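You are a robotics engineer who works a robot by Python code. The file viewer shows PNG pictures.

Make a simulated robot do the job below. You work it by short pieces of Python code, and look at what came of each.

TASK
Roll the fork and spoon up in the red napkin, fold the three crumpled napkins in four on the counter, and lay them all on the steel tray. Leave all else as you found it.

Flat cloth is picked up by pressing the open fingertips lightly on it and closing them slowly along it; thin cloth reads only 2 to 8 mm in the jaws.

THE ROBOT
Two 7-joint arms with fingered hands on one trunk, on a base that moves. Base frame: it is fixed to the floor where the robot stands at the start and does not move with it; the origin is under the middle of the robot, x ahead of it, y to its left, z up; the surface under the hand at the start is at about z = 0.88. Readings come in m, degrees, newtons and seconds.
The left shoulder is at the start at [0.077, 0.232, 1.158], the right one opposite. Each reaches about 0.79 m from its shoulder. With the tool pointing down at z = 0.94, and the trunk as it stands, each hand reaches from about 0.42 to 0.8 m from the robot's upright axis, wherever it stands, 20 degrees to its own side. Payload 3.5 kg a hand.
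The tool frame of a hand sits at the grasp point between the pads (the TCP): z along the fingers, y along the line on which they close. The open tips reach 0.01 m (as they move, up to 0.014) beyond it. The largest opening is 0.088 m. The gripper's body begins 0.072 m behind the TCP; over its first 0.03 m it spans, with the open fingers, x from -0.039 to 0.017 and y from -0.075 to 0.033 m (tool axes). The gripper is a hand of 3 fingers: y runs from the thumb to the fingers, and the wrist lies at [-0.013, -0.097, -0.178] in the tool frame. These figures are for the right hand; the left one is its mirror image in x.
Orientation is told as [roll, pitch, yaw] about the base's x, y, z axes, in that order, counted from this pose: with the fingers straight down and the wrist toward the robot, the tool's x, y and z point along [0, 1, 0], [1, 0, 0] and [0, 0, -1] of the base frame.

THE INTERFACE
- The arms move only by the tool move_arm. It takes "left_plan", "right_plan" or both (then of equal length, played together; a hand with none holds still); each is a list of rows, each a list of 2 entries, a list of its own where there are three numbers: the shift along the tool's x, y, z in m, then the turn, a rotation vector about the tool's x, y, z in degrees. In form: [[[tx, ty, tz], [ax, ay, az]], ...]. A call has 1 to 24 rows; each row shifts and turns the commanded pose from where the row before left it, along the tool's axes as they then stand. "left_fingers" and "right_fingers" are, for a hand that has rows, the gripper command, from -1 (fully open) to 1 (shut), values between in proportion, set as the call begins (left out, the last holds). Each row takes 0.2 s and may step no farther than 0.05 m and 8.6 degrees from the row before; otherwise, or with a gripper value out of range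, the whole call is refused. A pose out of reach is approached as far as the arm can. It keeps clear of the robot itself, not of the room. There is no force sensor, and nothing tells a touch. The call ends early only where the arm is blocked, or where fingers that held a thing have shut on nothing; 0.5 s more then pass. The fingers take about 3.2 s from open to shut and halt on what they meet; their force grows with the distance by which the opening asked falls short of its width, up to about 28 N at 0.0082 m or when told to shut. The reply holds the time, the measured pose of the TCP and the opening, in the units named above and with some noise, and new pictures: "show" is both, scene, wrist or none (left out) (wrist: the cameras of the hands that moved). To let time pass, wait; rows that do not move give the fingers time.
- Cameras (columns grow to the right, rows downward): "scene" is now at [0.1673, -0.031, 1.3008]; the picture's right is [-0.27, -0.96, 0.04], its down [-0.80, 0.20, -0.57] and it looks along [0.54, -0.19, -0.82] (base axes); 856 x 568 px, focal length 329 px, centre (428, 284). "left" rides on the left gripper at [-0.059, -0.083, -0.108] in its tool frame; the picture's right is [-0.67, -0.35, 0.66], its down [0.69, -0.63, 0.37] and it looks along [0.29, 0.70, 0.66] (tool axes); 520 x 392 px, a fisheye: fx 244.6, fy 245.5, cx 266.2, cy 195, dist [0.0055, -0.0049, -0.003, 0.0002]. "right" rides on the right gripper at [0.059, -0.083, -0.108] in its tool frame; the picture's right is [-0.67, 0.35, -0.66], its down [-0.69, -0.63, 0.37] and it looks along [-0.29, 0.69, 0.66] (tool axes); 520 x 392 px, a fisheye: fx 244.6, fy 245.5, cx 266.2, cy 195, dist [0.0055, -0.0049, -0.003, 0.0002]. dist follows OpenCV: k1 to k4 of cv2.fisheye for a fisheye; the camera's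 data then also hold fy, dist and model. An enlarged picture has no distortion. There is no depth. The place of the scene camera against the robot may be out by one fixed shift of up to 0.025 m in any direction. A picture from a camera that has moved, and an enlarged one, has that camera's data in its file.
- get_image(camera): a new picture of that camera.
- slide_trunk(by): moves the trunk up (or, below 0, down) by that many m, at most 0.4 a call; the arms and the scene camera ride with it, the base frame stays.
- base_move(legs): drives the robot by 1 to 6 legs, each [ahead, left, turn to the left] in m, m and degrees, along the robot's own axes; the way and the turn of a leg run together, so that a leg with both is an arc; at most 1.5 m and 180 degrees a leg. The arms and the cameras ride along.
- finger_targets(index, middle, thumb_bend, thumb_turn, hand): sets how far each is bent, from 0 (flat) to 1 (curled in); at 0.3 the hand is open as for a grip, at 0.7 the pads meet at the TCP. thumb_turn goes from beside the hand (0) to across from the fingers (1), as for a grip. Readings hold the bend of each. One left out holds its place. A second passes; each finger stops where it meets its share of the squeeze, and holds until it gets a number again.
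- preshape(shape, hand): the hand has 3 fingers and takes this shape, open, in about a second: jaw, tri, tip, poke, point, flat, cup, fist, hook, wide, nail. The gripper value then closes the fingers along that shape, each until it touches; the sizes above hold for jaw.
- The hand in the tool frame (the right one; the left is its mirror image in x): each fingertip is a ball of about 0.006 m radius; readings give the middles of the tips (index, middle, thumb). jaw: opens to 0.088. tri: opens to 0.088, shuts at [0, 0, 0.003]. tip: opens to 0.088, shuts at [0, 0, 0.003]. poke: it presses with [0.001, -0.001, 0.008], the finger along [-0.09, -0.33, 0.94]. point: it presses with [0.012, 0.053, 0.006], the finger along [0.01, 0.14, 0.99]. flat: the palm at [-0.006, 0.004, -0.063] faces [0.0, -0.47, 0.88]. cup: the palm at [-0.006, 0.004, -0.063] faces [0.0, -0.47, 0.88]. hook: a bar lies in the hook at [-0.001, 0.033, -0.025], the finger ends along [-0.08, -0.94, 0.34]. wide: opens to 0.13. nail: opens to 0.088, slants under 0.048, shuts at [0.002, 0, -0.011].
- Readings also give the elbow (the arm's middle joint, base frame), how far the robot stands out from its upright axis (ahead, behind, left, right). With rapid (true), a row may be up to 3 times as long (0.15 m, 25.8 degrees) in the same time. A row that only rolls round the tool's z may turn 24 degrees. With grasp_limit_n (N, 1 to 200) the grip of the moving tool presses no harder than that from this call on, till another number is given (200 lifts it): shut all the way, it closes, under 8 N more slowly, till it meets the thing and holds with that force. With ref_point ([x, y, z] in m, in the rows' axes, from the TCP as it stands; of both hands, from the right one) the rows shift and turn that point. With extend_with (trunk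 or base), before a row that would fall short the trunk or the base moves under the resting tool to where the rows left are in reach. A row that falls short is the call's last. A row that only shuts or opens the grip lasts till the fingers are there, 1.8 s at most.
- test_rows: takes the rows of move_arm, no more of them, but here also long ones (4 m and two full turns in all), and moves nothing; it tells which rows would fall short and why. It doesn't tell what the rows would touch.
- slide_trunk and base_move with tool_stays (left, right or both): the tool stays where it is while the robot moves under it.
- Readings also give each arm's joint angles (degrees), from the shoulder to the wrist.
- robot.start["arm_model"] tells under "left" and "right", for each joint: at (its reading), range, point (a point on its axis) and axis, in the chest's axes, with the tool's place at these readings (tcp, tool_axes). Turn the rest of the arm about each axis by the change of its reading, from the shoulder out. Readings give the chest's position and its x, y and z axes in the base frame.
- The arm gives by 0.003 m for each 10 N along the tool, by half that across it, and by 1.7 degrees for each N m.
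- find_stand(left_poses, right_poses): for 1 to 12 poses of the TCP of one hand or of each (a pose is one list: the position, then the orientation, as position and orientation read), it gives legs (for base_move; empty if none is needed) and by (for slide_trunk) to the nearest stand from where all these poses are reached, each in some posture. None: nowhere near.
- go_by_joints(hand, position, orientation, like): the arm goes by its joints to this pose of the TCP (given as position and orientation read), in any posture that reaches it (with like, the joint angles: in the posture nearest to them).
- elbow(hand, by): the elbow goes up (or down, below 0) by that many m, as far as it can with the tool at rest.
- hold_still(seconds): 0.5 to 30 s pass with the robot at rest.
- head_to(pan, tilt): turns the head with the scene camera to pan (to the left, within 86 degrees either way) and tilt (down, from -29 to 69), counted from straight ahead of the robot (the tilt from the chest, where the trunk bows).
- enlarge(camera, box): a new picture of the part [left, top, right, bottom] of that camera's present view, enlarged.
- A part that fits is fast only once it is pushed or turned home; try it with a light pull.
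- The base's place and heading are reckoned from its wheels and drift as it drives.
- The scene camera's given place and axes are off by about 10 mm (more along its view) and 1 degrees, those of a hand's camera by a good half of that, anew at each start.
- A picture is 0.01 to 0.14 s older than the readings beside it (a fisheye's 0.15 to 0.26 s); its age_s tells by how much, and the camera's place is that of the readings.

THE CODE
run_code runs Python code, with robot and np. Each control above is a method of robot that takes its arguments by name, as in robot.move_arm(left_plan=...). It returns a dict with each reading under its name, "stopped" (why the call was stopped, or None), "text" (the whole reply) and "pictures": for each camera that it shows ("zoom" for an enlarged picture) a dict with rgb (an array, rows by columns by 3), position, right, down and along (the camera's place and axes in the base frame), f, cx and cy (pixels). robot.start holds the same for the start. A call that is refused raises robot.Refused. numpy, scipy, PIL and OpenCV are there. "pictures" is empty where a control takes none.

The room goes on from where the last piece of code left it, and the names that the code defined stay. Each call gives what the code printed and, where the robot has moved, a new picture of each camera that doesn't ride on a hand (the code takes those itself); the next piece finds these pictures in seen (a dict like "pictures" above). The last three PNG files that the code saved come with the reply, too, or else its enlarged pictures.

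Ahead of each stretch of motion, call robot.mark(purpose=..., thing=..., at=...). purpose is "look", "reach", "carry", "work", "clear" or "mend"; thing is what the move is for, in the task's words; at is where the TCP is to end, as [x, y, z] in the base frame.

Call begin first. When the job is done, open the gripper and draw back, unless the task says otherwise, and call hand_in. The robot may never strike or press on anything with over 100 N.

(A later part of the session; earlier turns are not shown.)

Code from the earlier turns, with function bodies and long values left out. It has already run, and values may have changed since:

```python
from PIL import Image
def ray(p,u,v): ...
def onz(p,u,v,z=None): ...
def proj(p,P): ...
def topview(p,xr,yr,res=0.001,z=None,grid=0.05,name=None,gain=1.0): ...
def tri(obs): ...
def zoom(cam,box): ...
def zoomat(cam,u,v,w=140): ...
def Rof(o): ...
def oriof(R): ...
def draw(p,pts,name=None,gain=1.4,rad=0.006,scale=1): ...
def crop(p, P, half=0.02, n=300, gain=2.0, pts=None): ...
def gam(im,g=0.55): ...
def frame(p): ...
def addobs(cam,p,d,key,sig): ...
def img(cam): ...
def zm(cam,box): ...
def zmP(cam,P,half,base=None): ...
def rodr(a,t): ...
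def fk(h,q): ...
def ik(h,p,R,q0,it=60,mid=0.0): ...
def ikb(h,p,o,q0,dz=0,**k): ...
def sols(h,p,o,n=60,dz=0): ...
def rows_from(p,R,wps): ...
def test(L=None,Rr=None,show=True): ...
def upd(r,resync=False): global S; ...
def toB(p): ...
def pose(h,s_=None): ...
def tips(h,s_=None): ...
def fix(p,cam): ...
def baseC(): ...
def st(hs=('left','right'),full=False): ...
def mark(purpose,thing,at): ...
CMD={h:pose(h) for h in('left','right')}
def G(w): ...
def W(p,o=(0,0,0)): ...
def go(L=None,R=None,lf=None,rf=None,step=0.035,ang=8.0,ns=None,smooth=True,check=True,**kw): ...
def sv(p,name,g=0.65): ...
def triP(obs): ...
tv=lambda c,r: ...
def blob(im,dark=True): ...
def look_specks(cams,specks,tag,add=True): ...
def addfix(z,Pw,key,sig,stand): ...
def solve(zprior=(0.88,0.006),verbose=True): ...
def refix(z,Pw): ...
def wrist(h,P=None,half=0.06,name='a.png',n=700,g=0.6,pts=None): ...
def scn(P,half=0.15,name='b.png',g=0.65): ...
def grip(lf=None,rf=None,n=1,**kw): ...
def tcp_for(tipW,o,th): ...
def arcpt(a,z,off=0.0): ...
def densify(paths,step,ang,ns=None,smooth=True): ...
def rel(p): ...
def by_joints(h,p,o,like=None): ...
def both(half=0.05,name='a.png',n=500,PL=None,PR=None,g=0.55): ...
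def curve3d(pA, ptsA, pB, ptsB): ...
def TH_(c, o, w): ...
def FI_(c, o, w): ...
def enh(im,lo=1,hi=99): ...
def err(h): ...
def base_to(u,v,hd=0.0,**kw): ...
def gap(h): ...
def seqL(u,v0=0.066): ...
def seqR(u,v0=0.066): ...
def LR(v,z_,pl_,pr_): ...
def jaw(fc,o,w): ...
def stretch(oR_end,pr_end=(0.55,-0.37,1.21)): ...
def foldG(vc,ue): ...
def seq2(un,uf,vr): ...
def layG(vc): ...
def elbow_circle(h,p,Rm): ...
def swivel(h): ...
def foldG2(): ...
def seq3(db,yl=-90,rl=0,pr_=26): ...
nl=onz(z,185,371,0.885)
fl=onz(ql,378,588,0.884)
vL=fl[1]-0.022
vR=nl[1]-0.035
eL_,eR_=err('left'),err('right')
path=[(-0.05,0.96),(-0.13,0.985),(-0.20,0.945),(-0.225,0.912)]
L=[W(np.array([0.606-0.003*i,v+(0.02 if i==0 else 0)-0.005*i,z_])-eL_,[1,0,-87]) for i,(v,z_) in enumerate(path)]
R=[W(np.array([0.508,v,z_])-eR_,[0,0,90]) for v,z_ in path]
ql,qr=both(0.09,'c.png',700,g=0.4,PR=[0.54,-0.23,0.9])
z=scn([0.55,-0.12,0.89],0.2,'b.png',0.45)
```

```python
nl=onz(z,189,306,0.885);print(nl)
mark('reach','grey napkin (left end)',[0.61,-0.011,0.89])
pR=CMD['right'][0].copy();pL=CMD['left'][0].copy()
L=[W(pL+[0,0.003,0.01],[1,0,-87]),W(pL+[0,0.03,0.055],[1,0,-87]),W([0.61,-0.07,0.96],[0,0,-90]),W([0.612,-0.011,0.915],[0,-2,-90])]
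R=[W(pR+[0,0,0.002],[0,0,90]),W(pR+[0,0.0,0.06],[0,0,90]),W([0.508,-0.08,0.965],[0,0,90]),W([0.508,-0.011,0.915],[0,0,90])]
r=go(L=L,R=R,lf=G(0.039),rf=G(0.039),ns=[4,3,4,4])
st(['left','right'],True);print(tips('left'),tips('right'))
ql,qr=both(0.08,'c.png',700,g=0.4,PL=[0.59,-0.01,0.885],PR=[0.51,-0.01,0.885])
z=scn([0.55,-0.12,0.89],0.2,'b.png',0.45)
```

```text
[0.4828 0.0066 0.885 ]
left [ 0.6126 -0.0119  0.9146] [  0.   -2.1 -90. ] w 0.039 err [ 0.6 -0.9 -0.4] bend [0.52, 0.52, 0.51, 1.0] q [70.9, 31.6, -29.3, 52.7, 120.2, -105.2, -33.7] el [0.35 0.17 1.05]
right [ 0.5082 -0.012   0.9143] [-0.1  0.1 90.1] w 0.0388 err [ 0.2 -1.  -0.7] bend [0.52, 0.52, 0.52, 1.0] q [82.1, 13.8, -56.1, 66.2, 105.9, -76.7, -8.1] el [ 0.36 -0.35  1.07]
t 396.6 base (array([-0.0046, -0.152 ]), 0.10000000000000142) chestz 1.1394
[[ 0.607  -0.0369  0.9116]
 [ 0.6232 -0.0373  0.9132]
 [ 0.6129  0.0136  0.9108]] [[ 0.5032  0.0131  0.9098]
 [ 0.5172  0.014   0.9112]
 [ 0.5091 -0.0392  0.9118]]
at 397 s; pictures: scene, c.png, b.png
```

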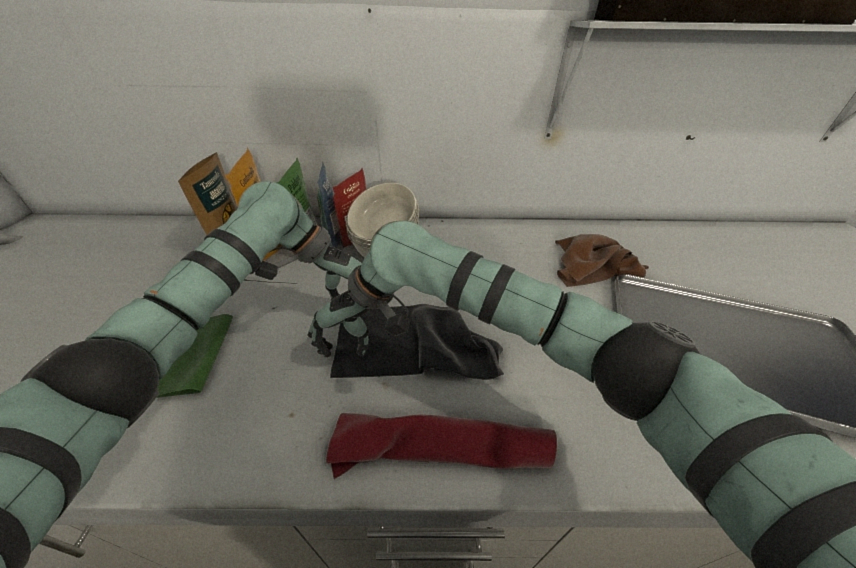

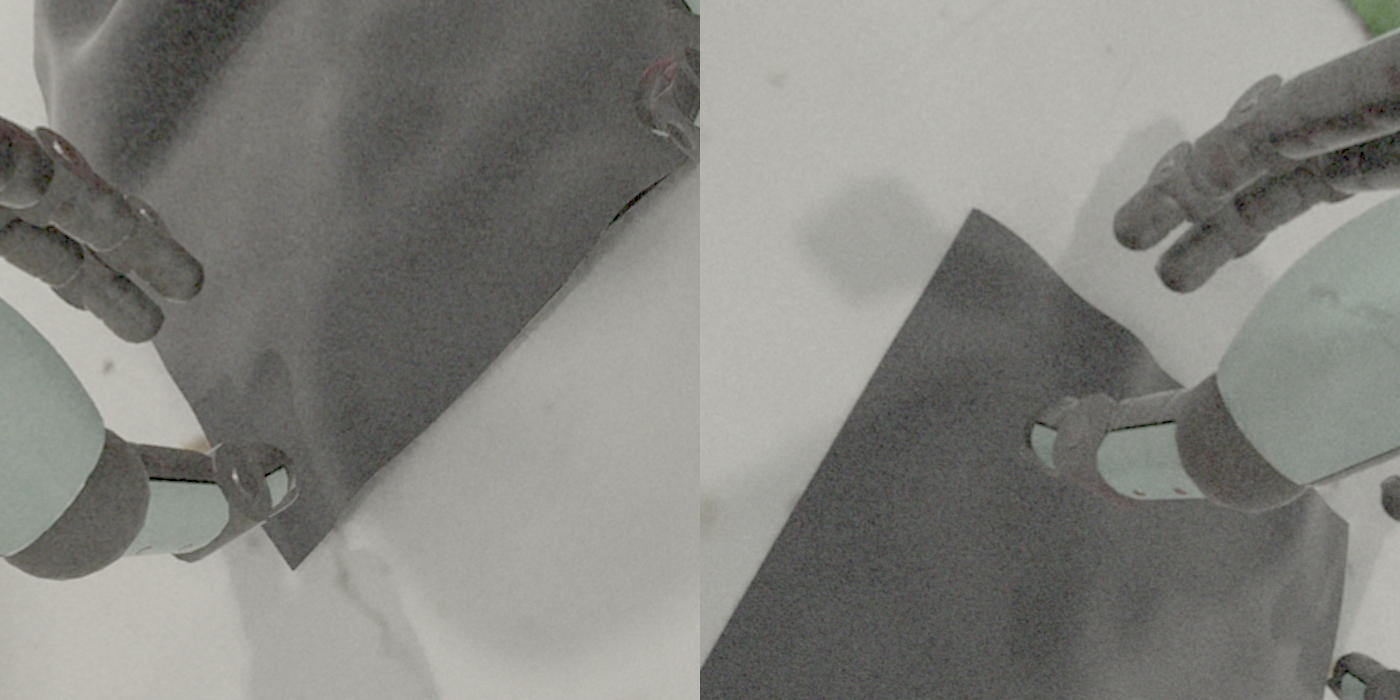

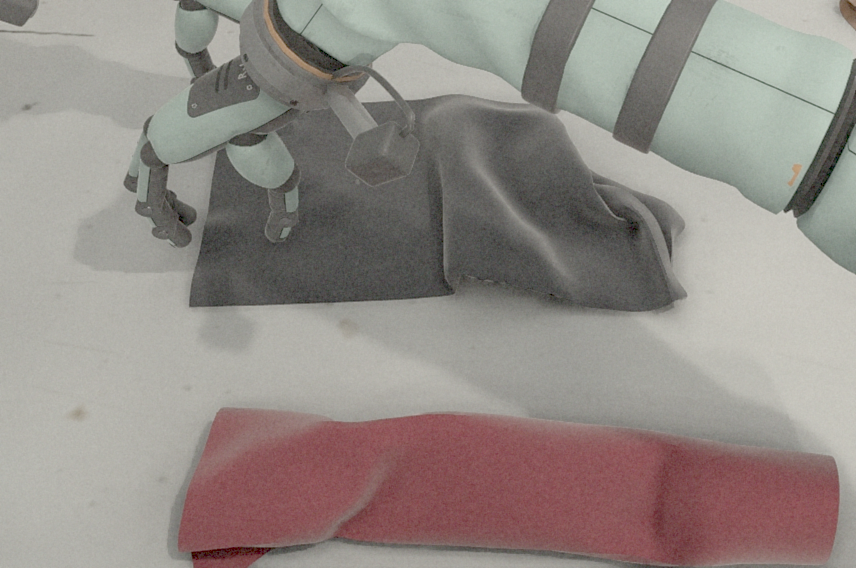

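```python
EL=[onz(ql,*a,0.883)[:2] for a in [(293,570),(350,500),(430,425),(530,325)]];ER=[onz(qr,*a,0.883)[:2] for a in [(274,209),(330,245),(380,295),(430,333)]];print(EL,ER)
eL_,eR_=err('left'),err('right')
vl=EL[1][1]+0.0065-0.0255;vr=ER[1][1]+0.0065-0.0255;ul=EL[0][0]-0.024;ur=ER[0][0]+0.021;print(ul,vl,ur,vr)
r=go(L=[W(np.array([ul,vl,0.8875])-eL_,[0,-2.5,-90])],R=[W(np.array([ur,vr,0.8875])-eR_,[0,-0.5,90])],ns=[5])
print(tips('left'),tips('right'),err('left'),err('right'))
r=go(L=[W(np.array([ul,vl-0.017,0.8883])-eL_,[0,-2,-90])],R=[W(np.array([ur,vr-0.017,0.8883])-eR_,[0,-1,90])],lf=1,rf=1,ns=[8],smooth=False,grasp_limit_n=15)
r=grip(lf=1,rf=1)
print(gap('left'),gap('right'))
mark('work','grey napkin (second fold)',[ul,-0.11,0.905])
r=go(L=[W(np.array([ul,vl-0.03,0.945])-eL_,[0,0,-90])],R=[W(np.array([ur,vr-0.03,0.945])-eR_,[0,0,90])],ns=[4])
print(gap('left'),gap('right'))
ql,qr=both(0.09,'c.png',700,g=0.4,PL=[0.58,-0.04,0.92])
```

```text
[array([0.6296, 0.0213]), array([0.6094, 0.0172]), array([0.5851, 0.0159]), array([0.5562, 0.0132])] [array([0.4773, 0.0053]), array([0.4932, 0.0093]), array([0.5109, 0.0092]), array([0.5284, 0.0118])]
0.6056412003988978 -0.001755885802091111 0.4983017848672069 -0.009728693224722165
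[[ 0.5993 -0.028   0.8876]
 [ 0.6155 -0.0285  0.8892]
 [ 0.6063  0.0228  0.8873]] [[ 0.4923  0.0141  0.886 ]
 [ 0.5063  0.0151  0.8873]
 [ 0.4982 -0.0375  0.888 ]] [-0.0001 -0.0021  0.0025] [-0.0007 -0.0023  0.0021]
[12.5 12.2] [14.6 15.9]
[11.7 12.2] [14.6 15.9]
at 402 s; pictures: scene, c.png
```

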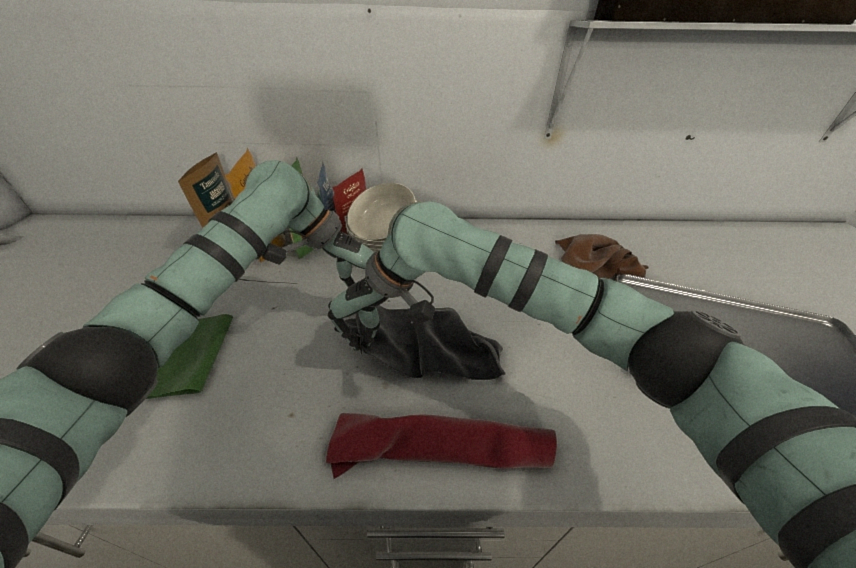

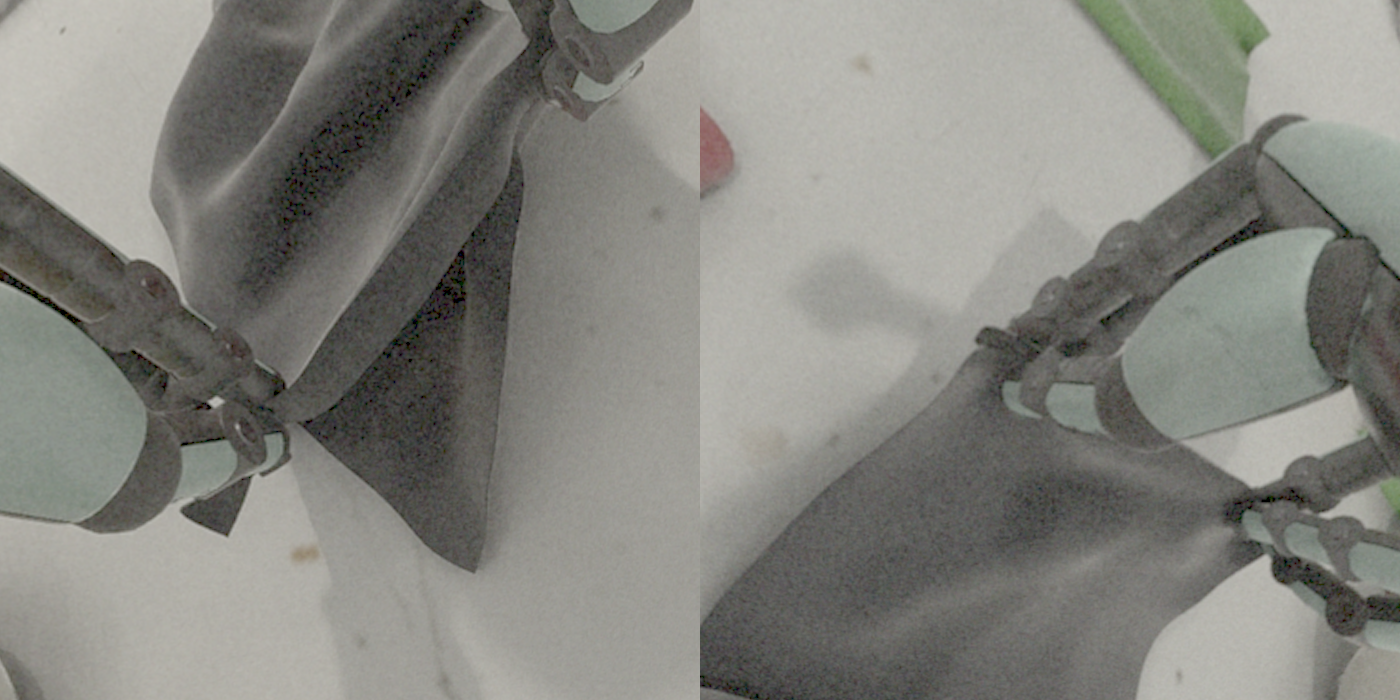

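```python
print(onz(ql,475,572,0.883),onz(ql,400,510,0.883),onz(ql,488,480,0.884))
mark('mend','grey napkin (both layers)',[ul,-0.03,0.889])
r=go(L=[W(np.array([ul,-0.044,0.893])-eL_,[0,2,-90])],R=[W(np.array([ur,vr-0.022,0.897])-eR_,[0,0,90])],ns=[6])
# open about the fingers, which keep the top layer pinned; the thumb swings out raised
fc=np.array([ul,-0.051,0.8895])
r=go(L=[FI_(fc-eL_,[0,10,-90],0.046)],lf=G(0.046),ns=[8],smooth=False)
print(tips('left'))
ql,qr=both(0.07,'c.png',700,g=0.4,PL=[0.595,-0.015,0.885],PR=[0.59,-0.02,0.885])
```

```text
[0.596  0.0136 0.883 ] [ 0.6048 -0.0124  0.883 ] [ 0.5784 -0.0028  0.884 ]
[[ 0.5997 -0.0511  0.8887]
 [ 0.6138 -0.0505  0.8893]
 [ 0.6055  0.0073  0.899 ]]
at 406 s; pictures: scene, c.png
```

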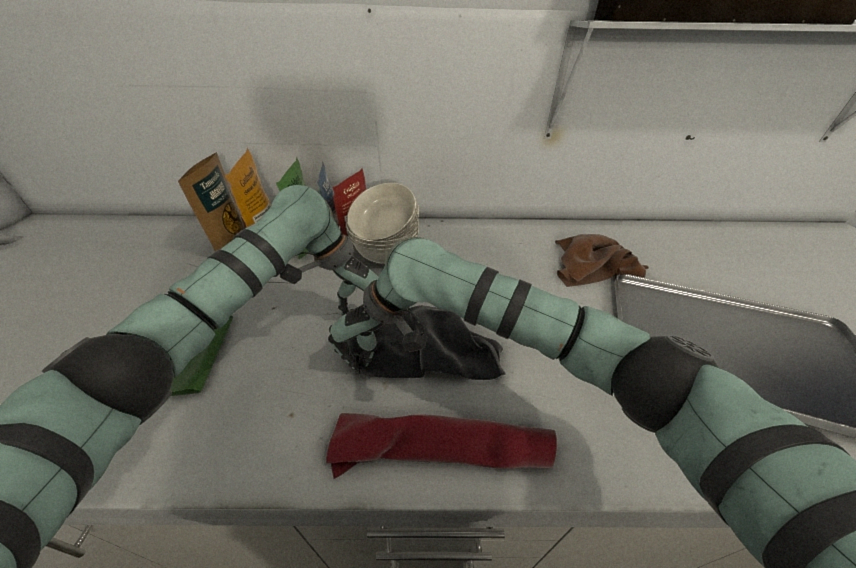

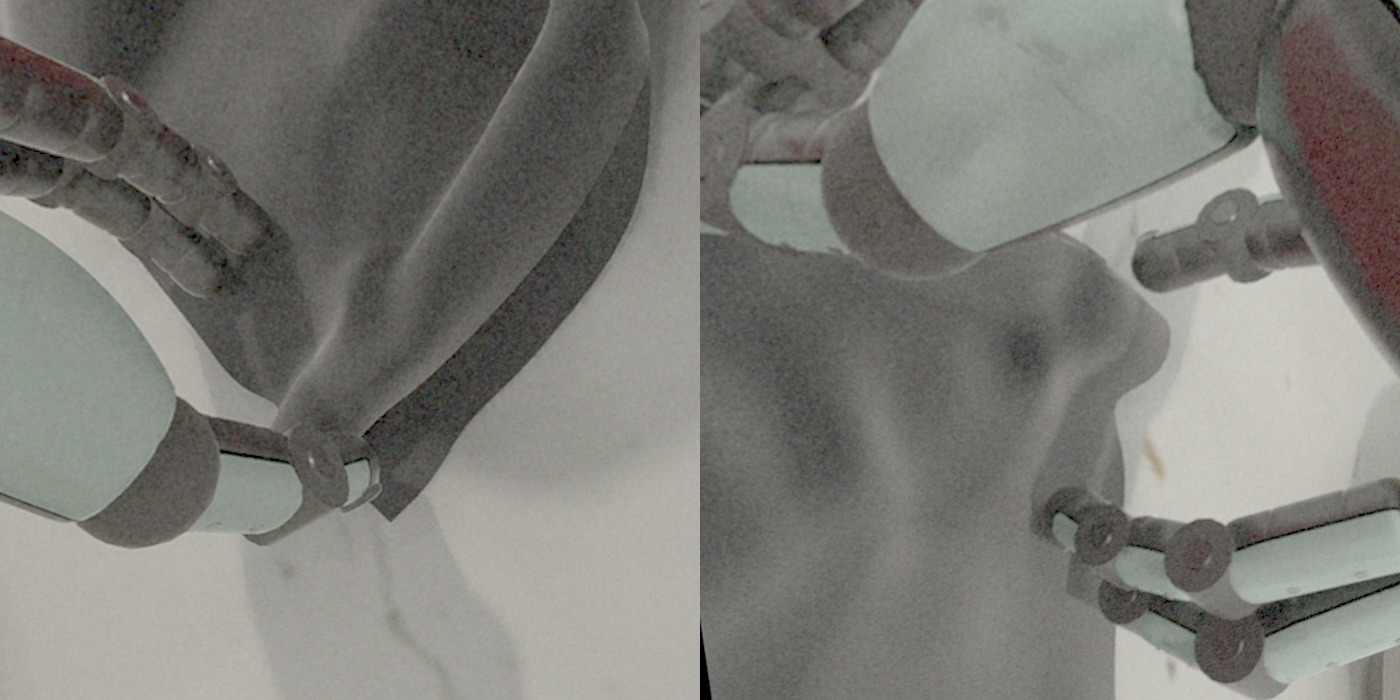

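```python
print([onz(ql,*a,0.882)[:2] for a in [(391,520),(440,465),(480,405),(560,315),(630,220)]])
print([onz(ql,*a,0.886)[:2] for a in [(372,425),(450,355),(530,268),(590,185)]])
print([onz(ql,*a,0.884)[:2] for a in [(275,402),(230,375),(190,325),(140,262)]])
print(tips('right'))
```

```text
[array([0.6086, 0.0162]), array([0.5938, 0.0136]), array([0.5807, 0.0094]), array([0.5593, 0.0056]), array([0.5403, 0.0004])]
[array([0.5994, 0.0003]), array([ 0.5786, -0.0005]), array([ 0.5577, -0.0033]), array([ 0.5413, -0.0077])]
[array([ 0.6163, -0.018 ]), array([ 0.6226, -0.0303]), array([ 0.6252, -0.047 ]), array([ 0.6288, -0.0702])]
[[ 0.4922 -0.0306  0.8932]
 [ 0.507  -0.0305  0.8915]
 [ 0.4984 -0.0438  0.893 ]]
at 406 s; pictures: none, as the robot has not moved
```

```python
oP=[0,-2.5,-74];fc=np.array([0.606,-0.049,0.8865])
r=go(L=[FI_(fc+[0,0,0.0025]-eL_,[0,5,-74],0.046),FI_(fc-eL_,oP,0.046)],ns=[3,3])
print(tips('left'),err('left'))
ql,a=wrist('left',P=[0.595,-0.015,0.885],half=0.07,name=None,n=600,g=0.4)
r=go(L=[FI_(fc+[0,0.003,0.0005]-eL_,[0,-2,-78],0.0)],lf=1,ns=[9],smooth=False,grasp_limit_n=15)
r=grip(lf=1);print(gap('left'),tips('left'))
pL=CMD['left'][0].copy();pR=CMD['right'][0].copy()
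mark('work','grey napkin (second fold)',[ul,-0.11,0.905])
r=go(L=[W(pL+[0,0,0.045],[0,0,-86])],R=[W(pR+[0,-0.01,0.036],[0,0,90])],ns=[4])
print(gap('left'),gap('right'))
ql,b=wrist('left',P=[0.585,-0.03,0.91],half=0.08,name=None,n=600,g=0.4)
Image.fromarray(np.hstack([a,b])).save('a.png')
```

```text
[[ 0.6001 -0.0506  0.8889]
 [ 0.6135 -0.0459  0.8894]
 [ 0.5892  0.008   0.8866]] [-0.0003 -0.001   0.0028]
[10.3 11.7] [[ 0.598  -0.0406  0.8882]
 [ 0.6117 -0.0375  0.8874]
 [ 0.6019 -0.0311  0.8872]]
[10.4 10. ] [14.6 15.9]
at 411 s; pictures: scene, a.png
```

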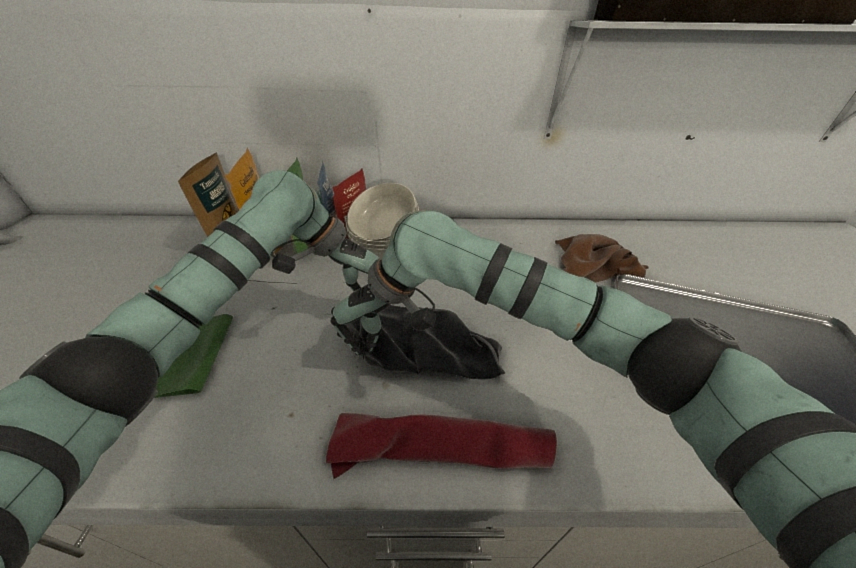

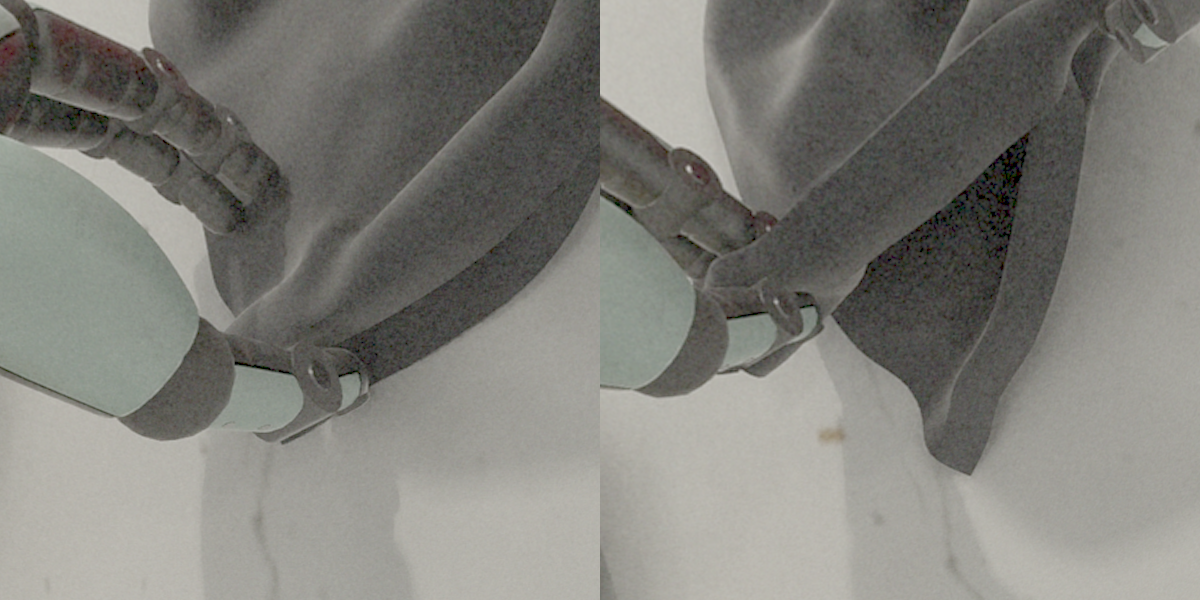

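```python
mark('mend','grey napkin (raise lower edge)',[0.507,-0.04,0.957])
print(onz(ql,370,473,0.883),pose('left')[0],pose('right')[0])
r=go(R=[W(np.array([0.507,-0.04,0.957])-eR_,[-10,0,90])],ns=[4])
Pc=np.array([0.56,-0.015,0.905])
ql,b=wrist('left',P=Pc,half=0.07,name='a.png',n=700,g=0.4)
z=scn(Pc,0.1,'b.png',0.45)
```

```text
[0.6017 0.0131 0.883 ] [ 0.6042 -0.0401  0.9353] [ 0.4983 -0.0426  0.933 ]
at 413 s; pictures: scene, a.png, b.png
```

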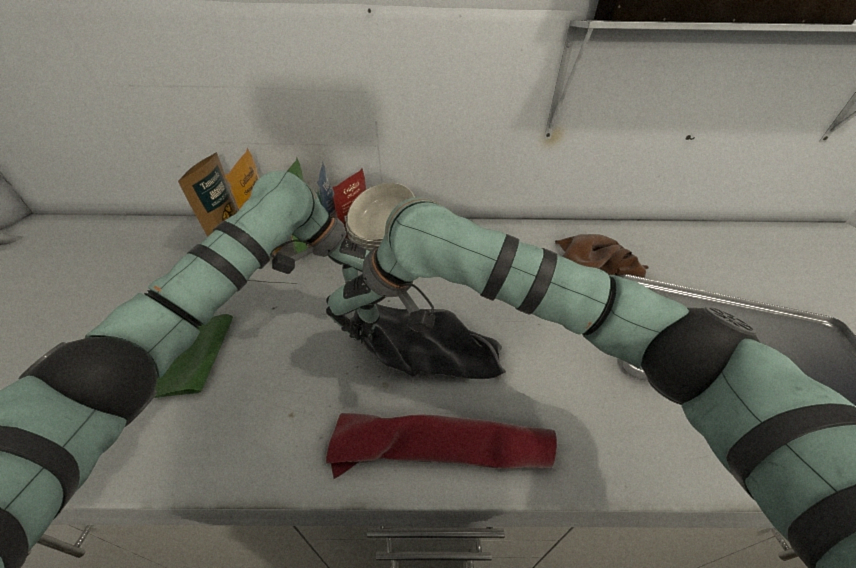

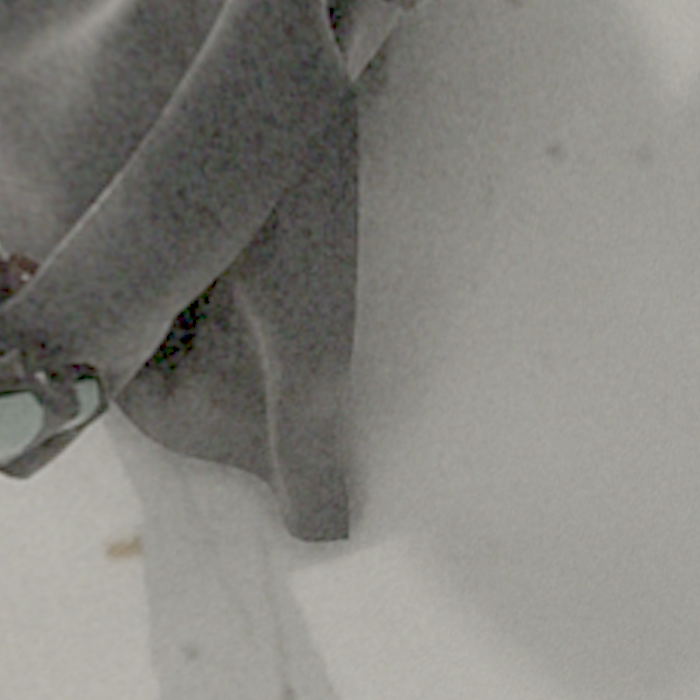

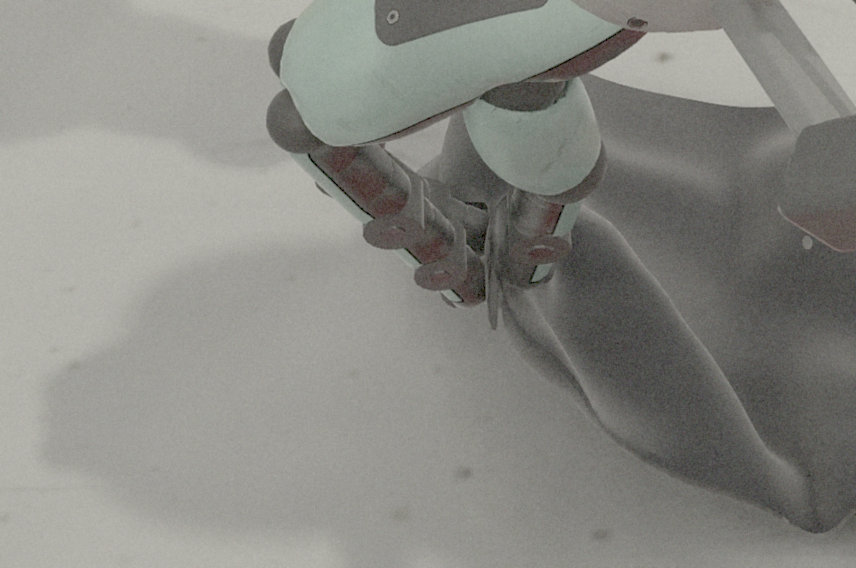

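```python
for zz in (0.883,0.893,0.903,0.92): print(zz,[onz(ql,*a,zz)[:2].round(3) for a in [(350,540),(350,450),(353,370),(358,260),(358,100),(292,535),(265,480),(180,455),(115,402)]])
print(ql['position'],tips('right'))
qr,b=wrist('right',P=Pc,half=0.08,name='c.png',n=700,g=0.4)
```

```text
0.883 [array([0.588, 0.012]), array([ 0.577, -0.005]), array([ 0.566, -0.019]), array([ 0.549, -0.04 ]), array([ 0.525, -0.074]), array([0.599, 0.003]), array([ 0.598, -0.012]), array([ 0.614, -0.03 ]), array([ 0.622, -0.054])]
0.893 [array([0.585, 0.013]), array([ 0.574, -0.002]), array([ 0.564, -0.016]), array([ 0.549, -0.035]), array([ 0.526, -0.067]), array([0.595, 0.005]), array([ 0.594, -0.008]), array([ 0.609, -0.026]), array([ 0.617, -0.048])]
0.903 [array([0.582, 0.015]), array([0.572, 0.001]), array([ 0.562, -0.012]), array([ 0.548, -0.03 ]), array([ 0.527, -0.06 ]), array([0.591, 0.007]), array([ 0.59 , -0.005]), array([ 0.604, -0.022]), array([ 0.611, -0.042])]
0.92 [array([0.576, 0.018]), array([0.568, 0.005]), array([ 0.559, -0.006]), array([ 0.547, -0.022]), array([ 0.528, -0.048]), array([0.585, 0.011]), array([ 0.584, -0.   ]), array([ 0.595, -0.014]), array([ 0.602, -0.032])]
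[0.5378 0.0365 1.0374] [[ 0.5011 -0.0394  0.9533]
 [ 0.516  -0.0393  0.9542]
 [ 0.5072 -0.0526  0.9542]]
at 413 s; pictures: c.png
```

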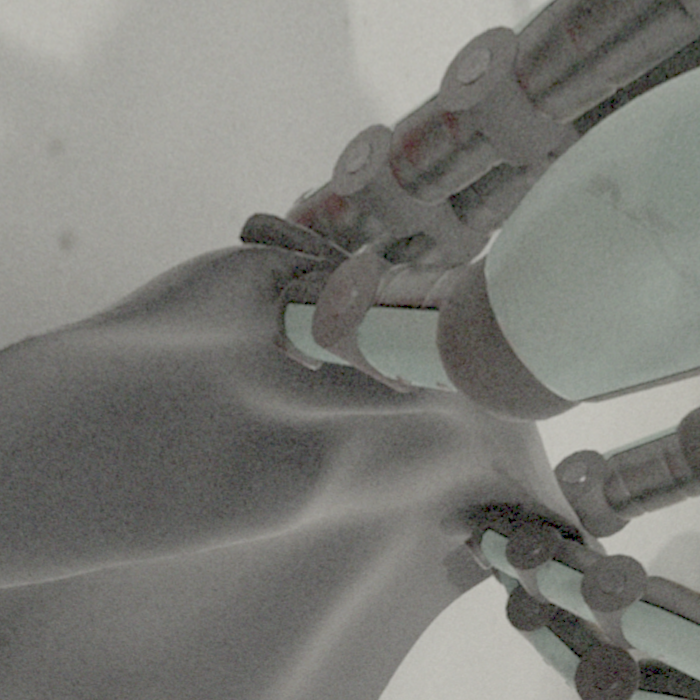

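```python
L=[W(np.array([0.598,-0.036,0.903])-eL_,[0,0,-76])];R=[W(np.array([0.508,-0.04,0.958])-eR_,[-10,-14,90])]
r=go(L=L,R=R,ns=[4])
L=[W(np.array([0.594,-0.022,0.922])-eL_,[0,0,-74]),W(np.array([0.574,-0.016,0.93])-eL_,[0,0,-72])]
r=go(L=L,lf=G(0.05),ns=[7,3])
print(tips('left'))
Pc=np.array([0.575,-0.015,0.895])
ql,b=wrist('left',P=Pc,half=0.07,name='a.png',n=700,g=0.4)
qr,b=wrist('right',P=Pc,half=0.07,name='c.png',n=700,g=0.4)
```

```text
[[ 0.5779 -0.0467  0.9275]
 [ 0.5912 -0.0423  0.9264]
 [ 0.5633  0.0154  0.9274]]
at 417 s; pictures: scene, a.png, c.png
```

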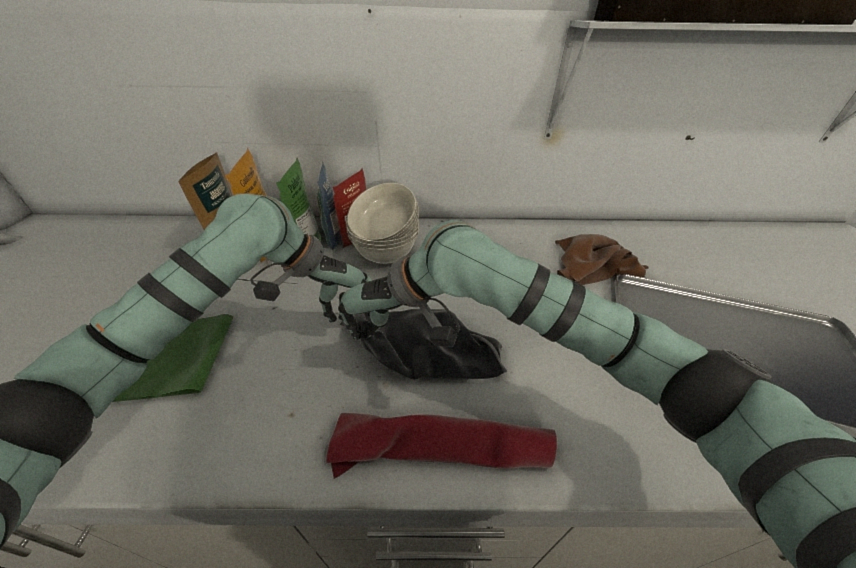

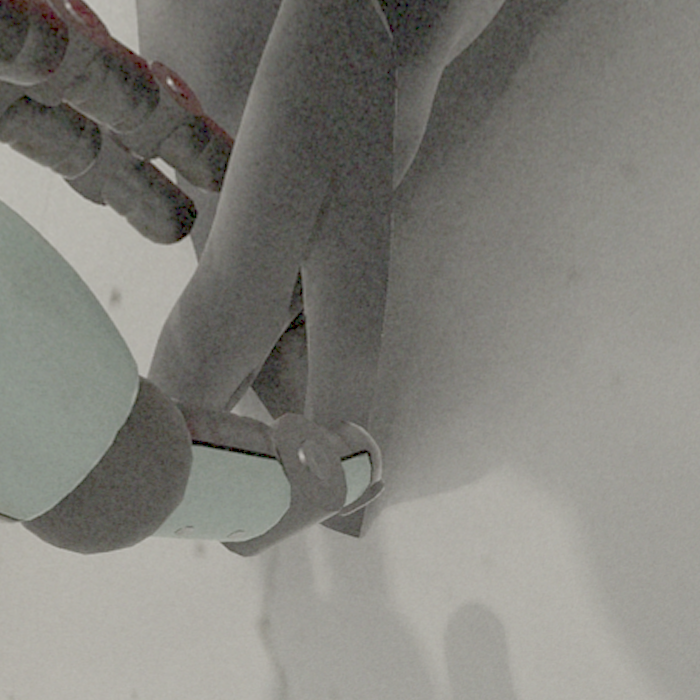

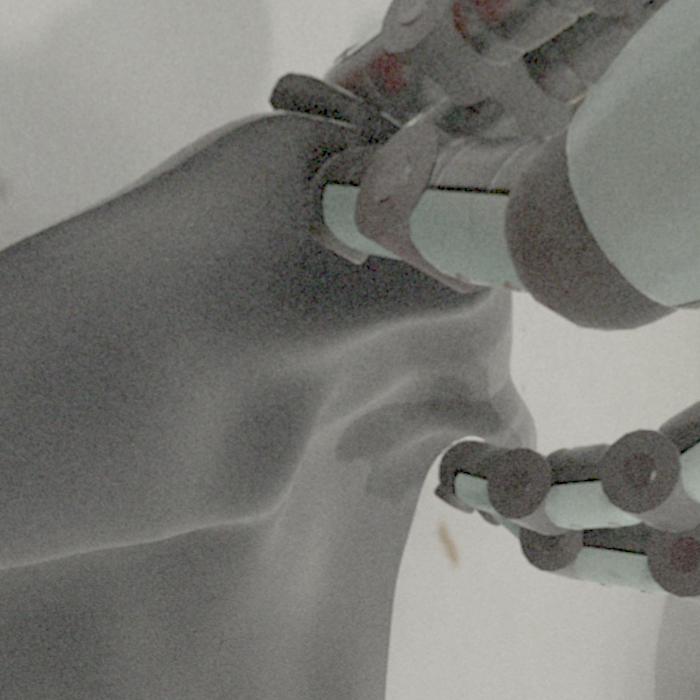

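```python
print(onz(ql,360,537,0.883))
oP=[0,-2,-72];fc=np.array([0.585,-0.043,0.8895])
r=go(L=[FI_(fc-eL_,oP,0.05)],ns=[5])
print(tips('left'),err('left'))
ql,a=wrist('left',P=Pc,half=0.07,name=None,n=600,g=0.4)
r=go(L=[FI_(fc+[0,0.003,0.0]-eL_,oP,0.0)],lf=1,ns=[9],smooth=False,grasp_limit_n=15)
r=grip(lf=1);print(gap('left'),tips('left'))
ql,b=wrist('left',P=Pc,half=0.07,name=None,n=600,g=0.4)
Image.fromarray(np.hstack([a,b])).save('b.png')
```

```text
[0.589  0.0192 0.883 ]
[[ 0.5793 -0.0446  0.8899]
 [ 0.5926 -0.0402  0.8889]
 [ 0.5647  0.0175  0.8878]] [-0.0004 -0.0008 -0.0005]
[10.6 11.2] [[ 0.5785 -0.0368  0.8892]
 [ 0.5908 -0.0291  0.8894]
 [ 0.5799 -0.0264  0.8893]]
at 421 s; pictures: scene, b.png
```

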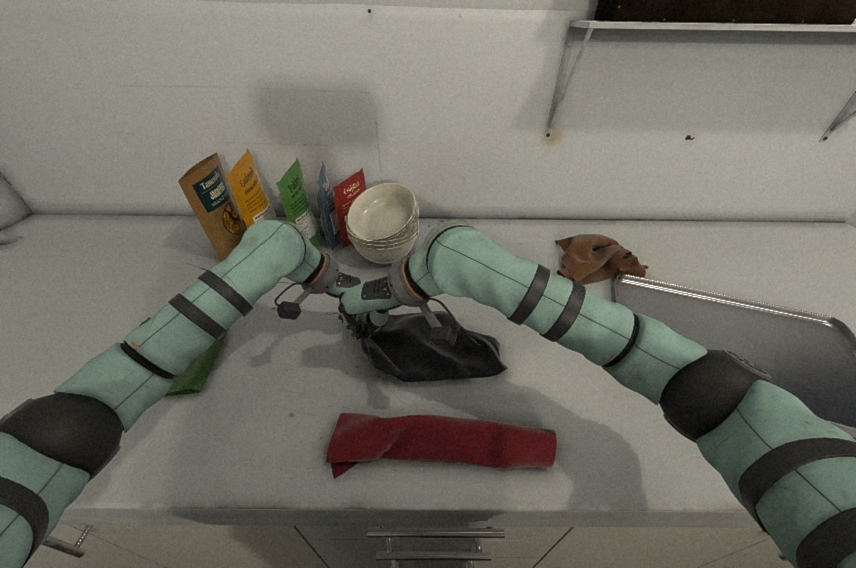

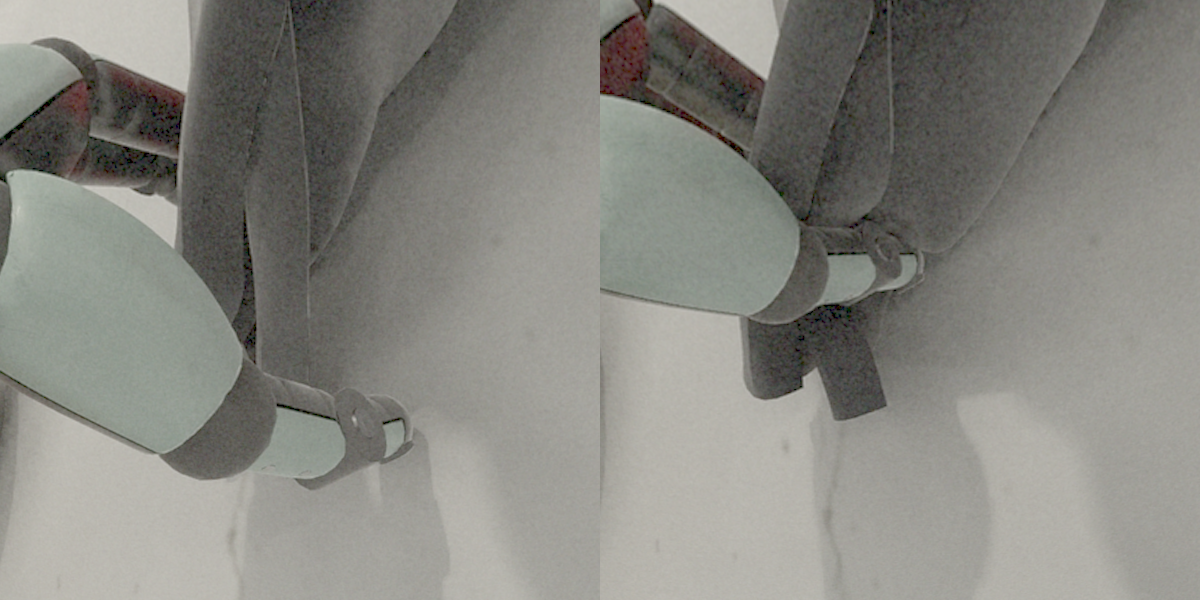

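```python
mark('work','grey napkin (hang straight)',[0.57,-0.13,1.18])
def P2(v,z_,p,u=0.475,sep=0.094): return W(np.array([u+sep,v,z_])-eL_,[-4,-p*0.85 if p>0 else -p*1.1,-88]),W(np.array([u,v,z_])-eR_,[-6,p if p>0 else p*0.85,90])
up=[P2(-0.05,0.965,0,0.5),P2(-0.10,1.07,0,0.49),P2(-0.135,1.18,0)]
lay=[P2(-0.11,1.145,3),P2(-0.05,1.09,6),P2(0.02,1.03,8),P2(0.08,0.99,5)]
fo=[P2(0.02,0.985,-10),P2(-0.03,0.955,-20),P2(-0.065,0.905,-26),P2(-0.14,0.903,0)]
al=up+lay+fo
print(test([a for a,b in al],[b for a,b in al]))
r=go(L=[a for a,b in up],R=[b for a,b in up],ns=[5,4,4])
r=upd(robot.hold_still(seconds=0.7))
print(gap('left'),gap('right'))
pl=img('left');pr=img('right')
Image.fromarray(gam(np.hstack([pl['rgb'],pr['rgb']]),0.45)).resize((1560,588),Image.LANCZOS).save('c.png')
z=scn([0.52,-0.135,1.04],0.22,'b.png',0.45)
```

```text
ok
True
[11.   9.7] [14.9 13.7]
at 426 s; pictures: scene, c.png, b.png
```

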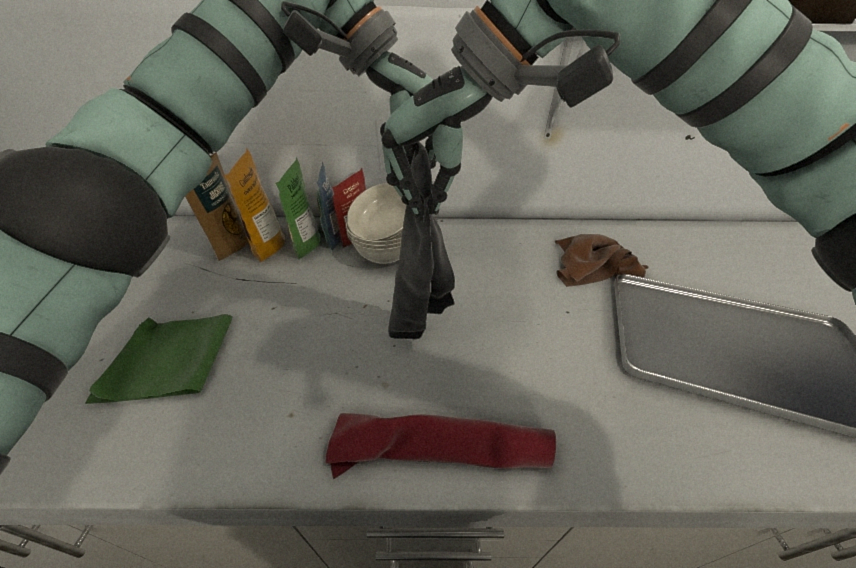

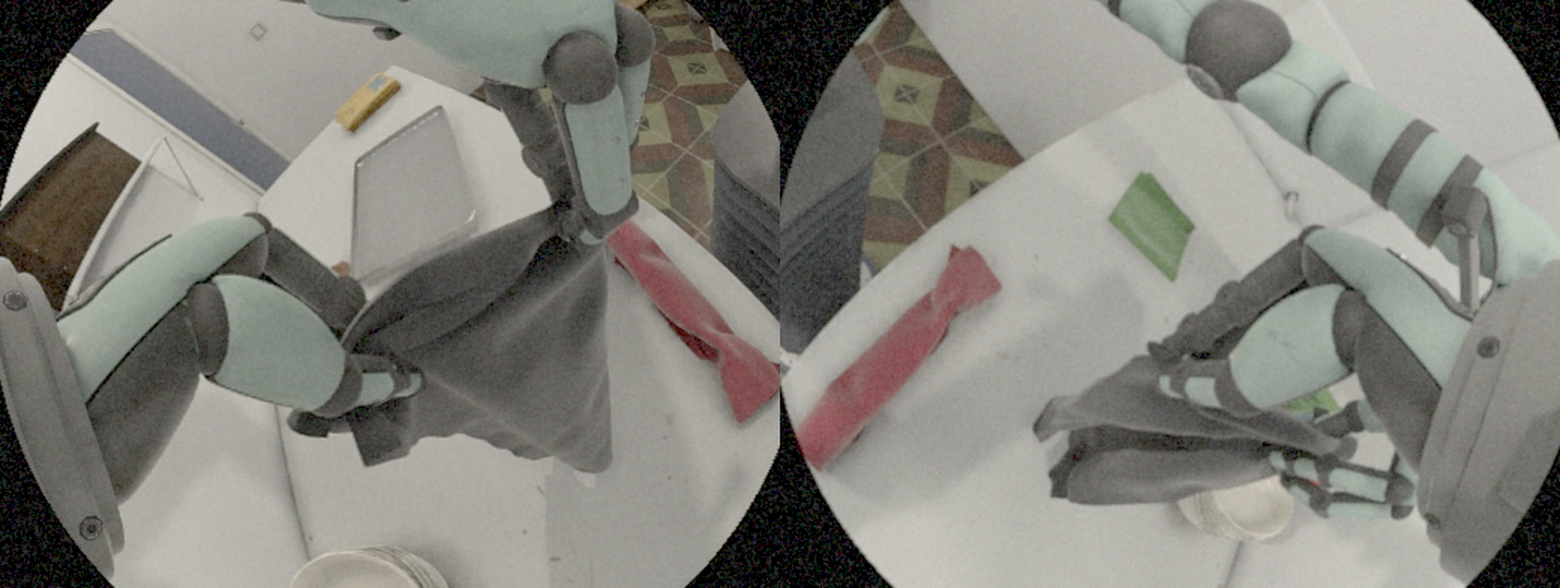

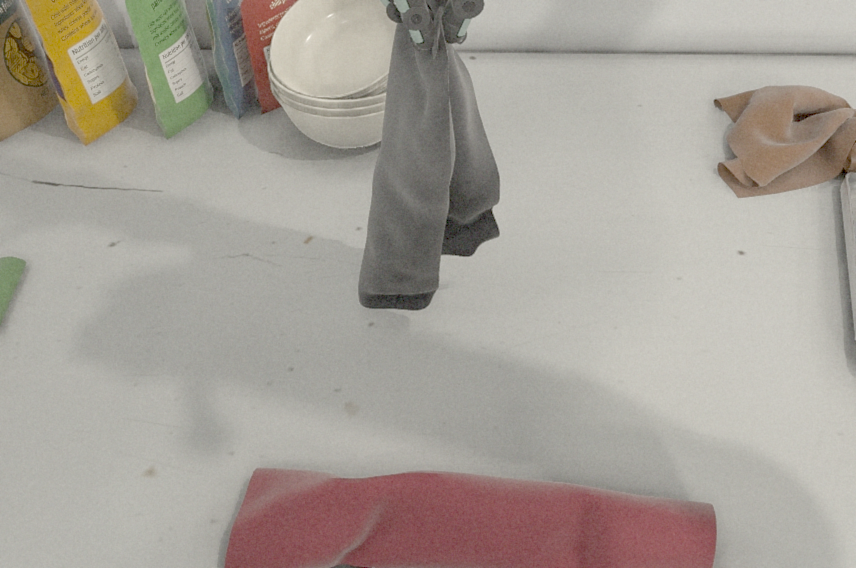

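```python
mark('work','grey napkin (lay half flat)',[0.57,0.08,0.99])
lay=[P2(-0.155,1.165,0),P2(-0.12,1.13,4),P2(-0.06,1.075,8),P2(0.01,1.02,10),P2(0.085,0.98,8)]
print(test([a for a,b in lay],[b for a,b in lay]))
r=go(L=[a for a,b in lay],R=[b for a,b in lay],ns=[2,3,4,4,4])
st(['left','right'],True);print(gap('left'),gap('right'))
Pc=np.array([0.53,-0.02,0.89])
ql,qr=both(0.12,'c.png',700,g=0.4,PL=Pc,PR=Pc)
z=scn(Pc,0.17,'b.png',0.45)
```

```text
ok
True
left [0.5667 0.087  0.9792] [ -3.9  -7.  -87.6] w 0.0 err [-1.7  1.2 -1.2] bend [0.7, 0.72, 0.7, 1.0] q [65.2, 48.3, -24.2, 65.6, 140.6, -116.8, -22.4] el [0.31 0.25 1.06]
right [0.4746 0.0856 0.9791] [-5.8  8.  90. ] w 0.0 err [-0.2 -0.4 -1.6] bend [0.71, 0.71, 0.67, 1.0] q [102.2, -0.9, -63.1, 50.8, 109.1, -79.0, 0.6] el [ 0.35 -0.25  1.15]
t 430.5 base (array([-0.0046, -0.152 ]), 0.10000000000000142) chestz 1.1385
[11.   9.7] [14.9 13.7]
at 431 s; pictures: scene, c.png, b.png
```

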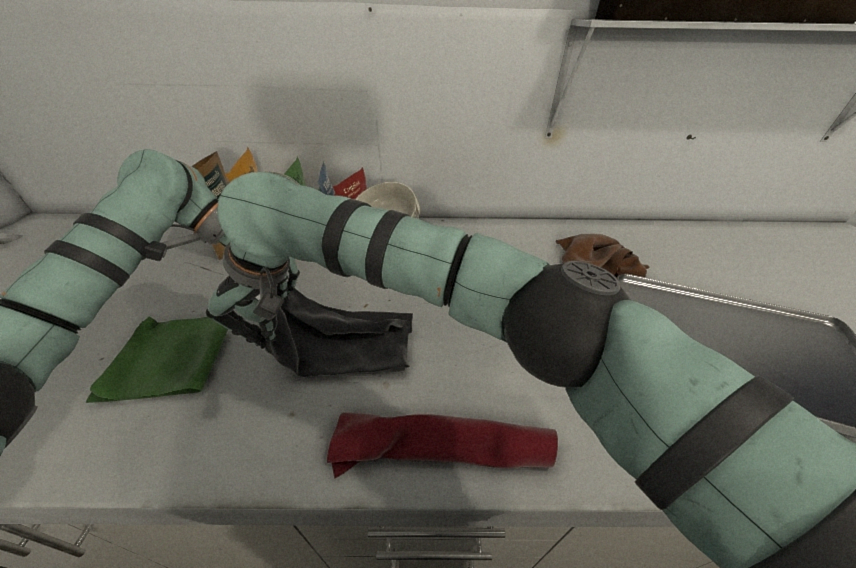

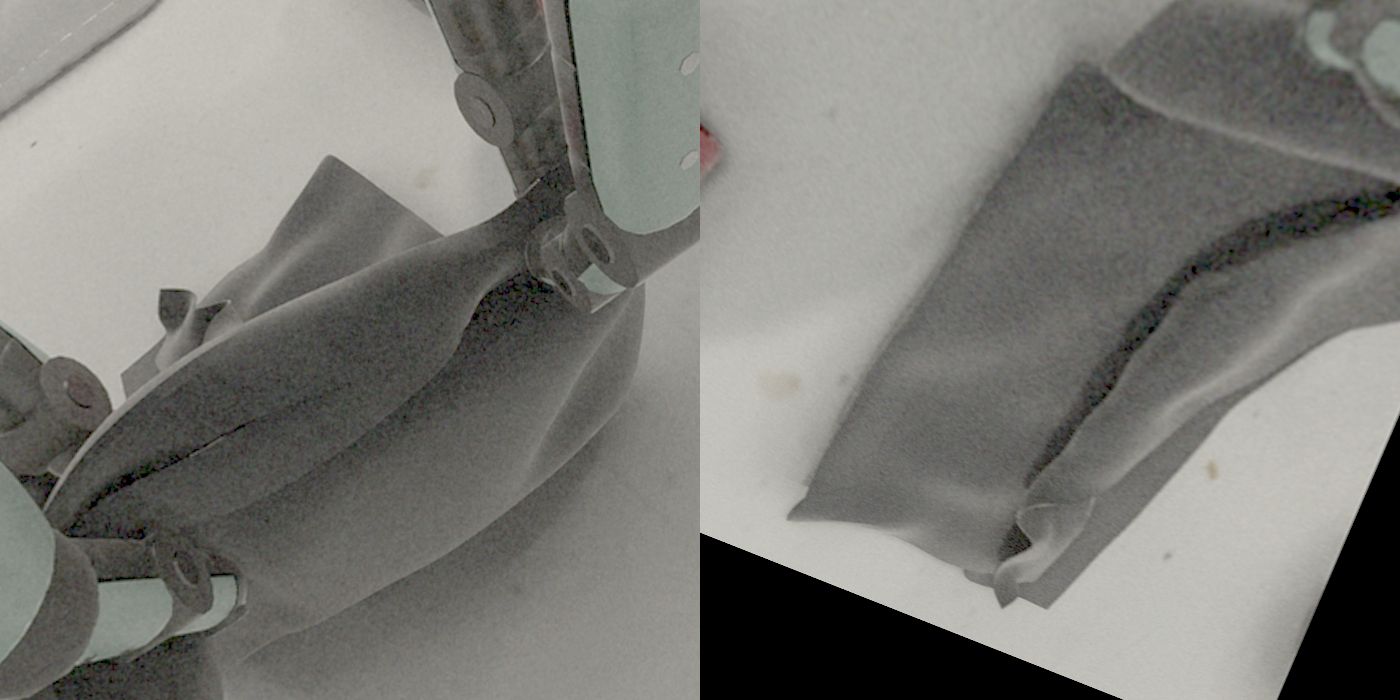

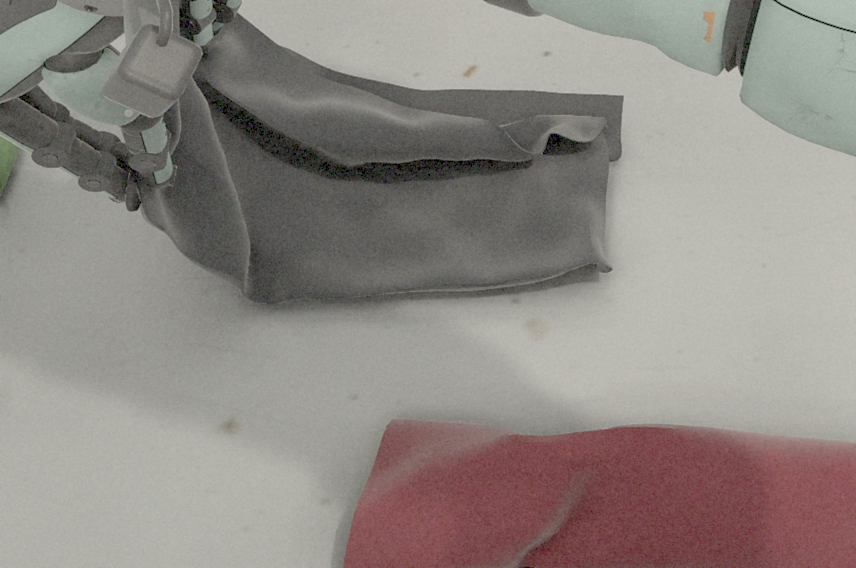

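```python
topview(z,(0.44,0.66),(-0.16,0.12),0.0003,z=0.886,name='a.png',gain=2.2,grid=0.02);
Pk=onz(z,560,130,0.895);print(Pk)
zs=crop(zmP('scene',Pk,0.075),Pk,0.05,700);qr=crop(zmP('right',Pk,0.06),Pk,0.05,700)
Image.fromarray(np.hstack([gam(zs['rgb'],0.4),gam(qr['rgb'],0.4)])).save('b.png')
Pn=onz(z,590,275,0.888);scn(Pn,0.06,'c.png',0.4);
```

```text
[ 0.5877 -0.0812  0.895 ]
at 431 s; pictures: a.png, b.png, c.png
```

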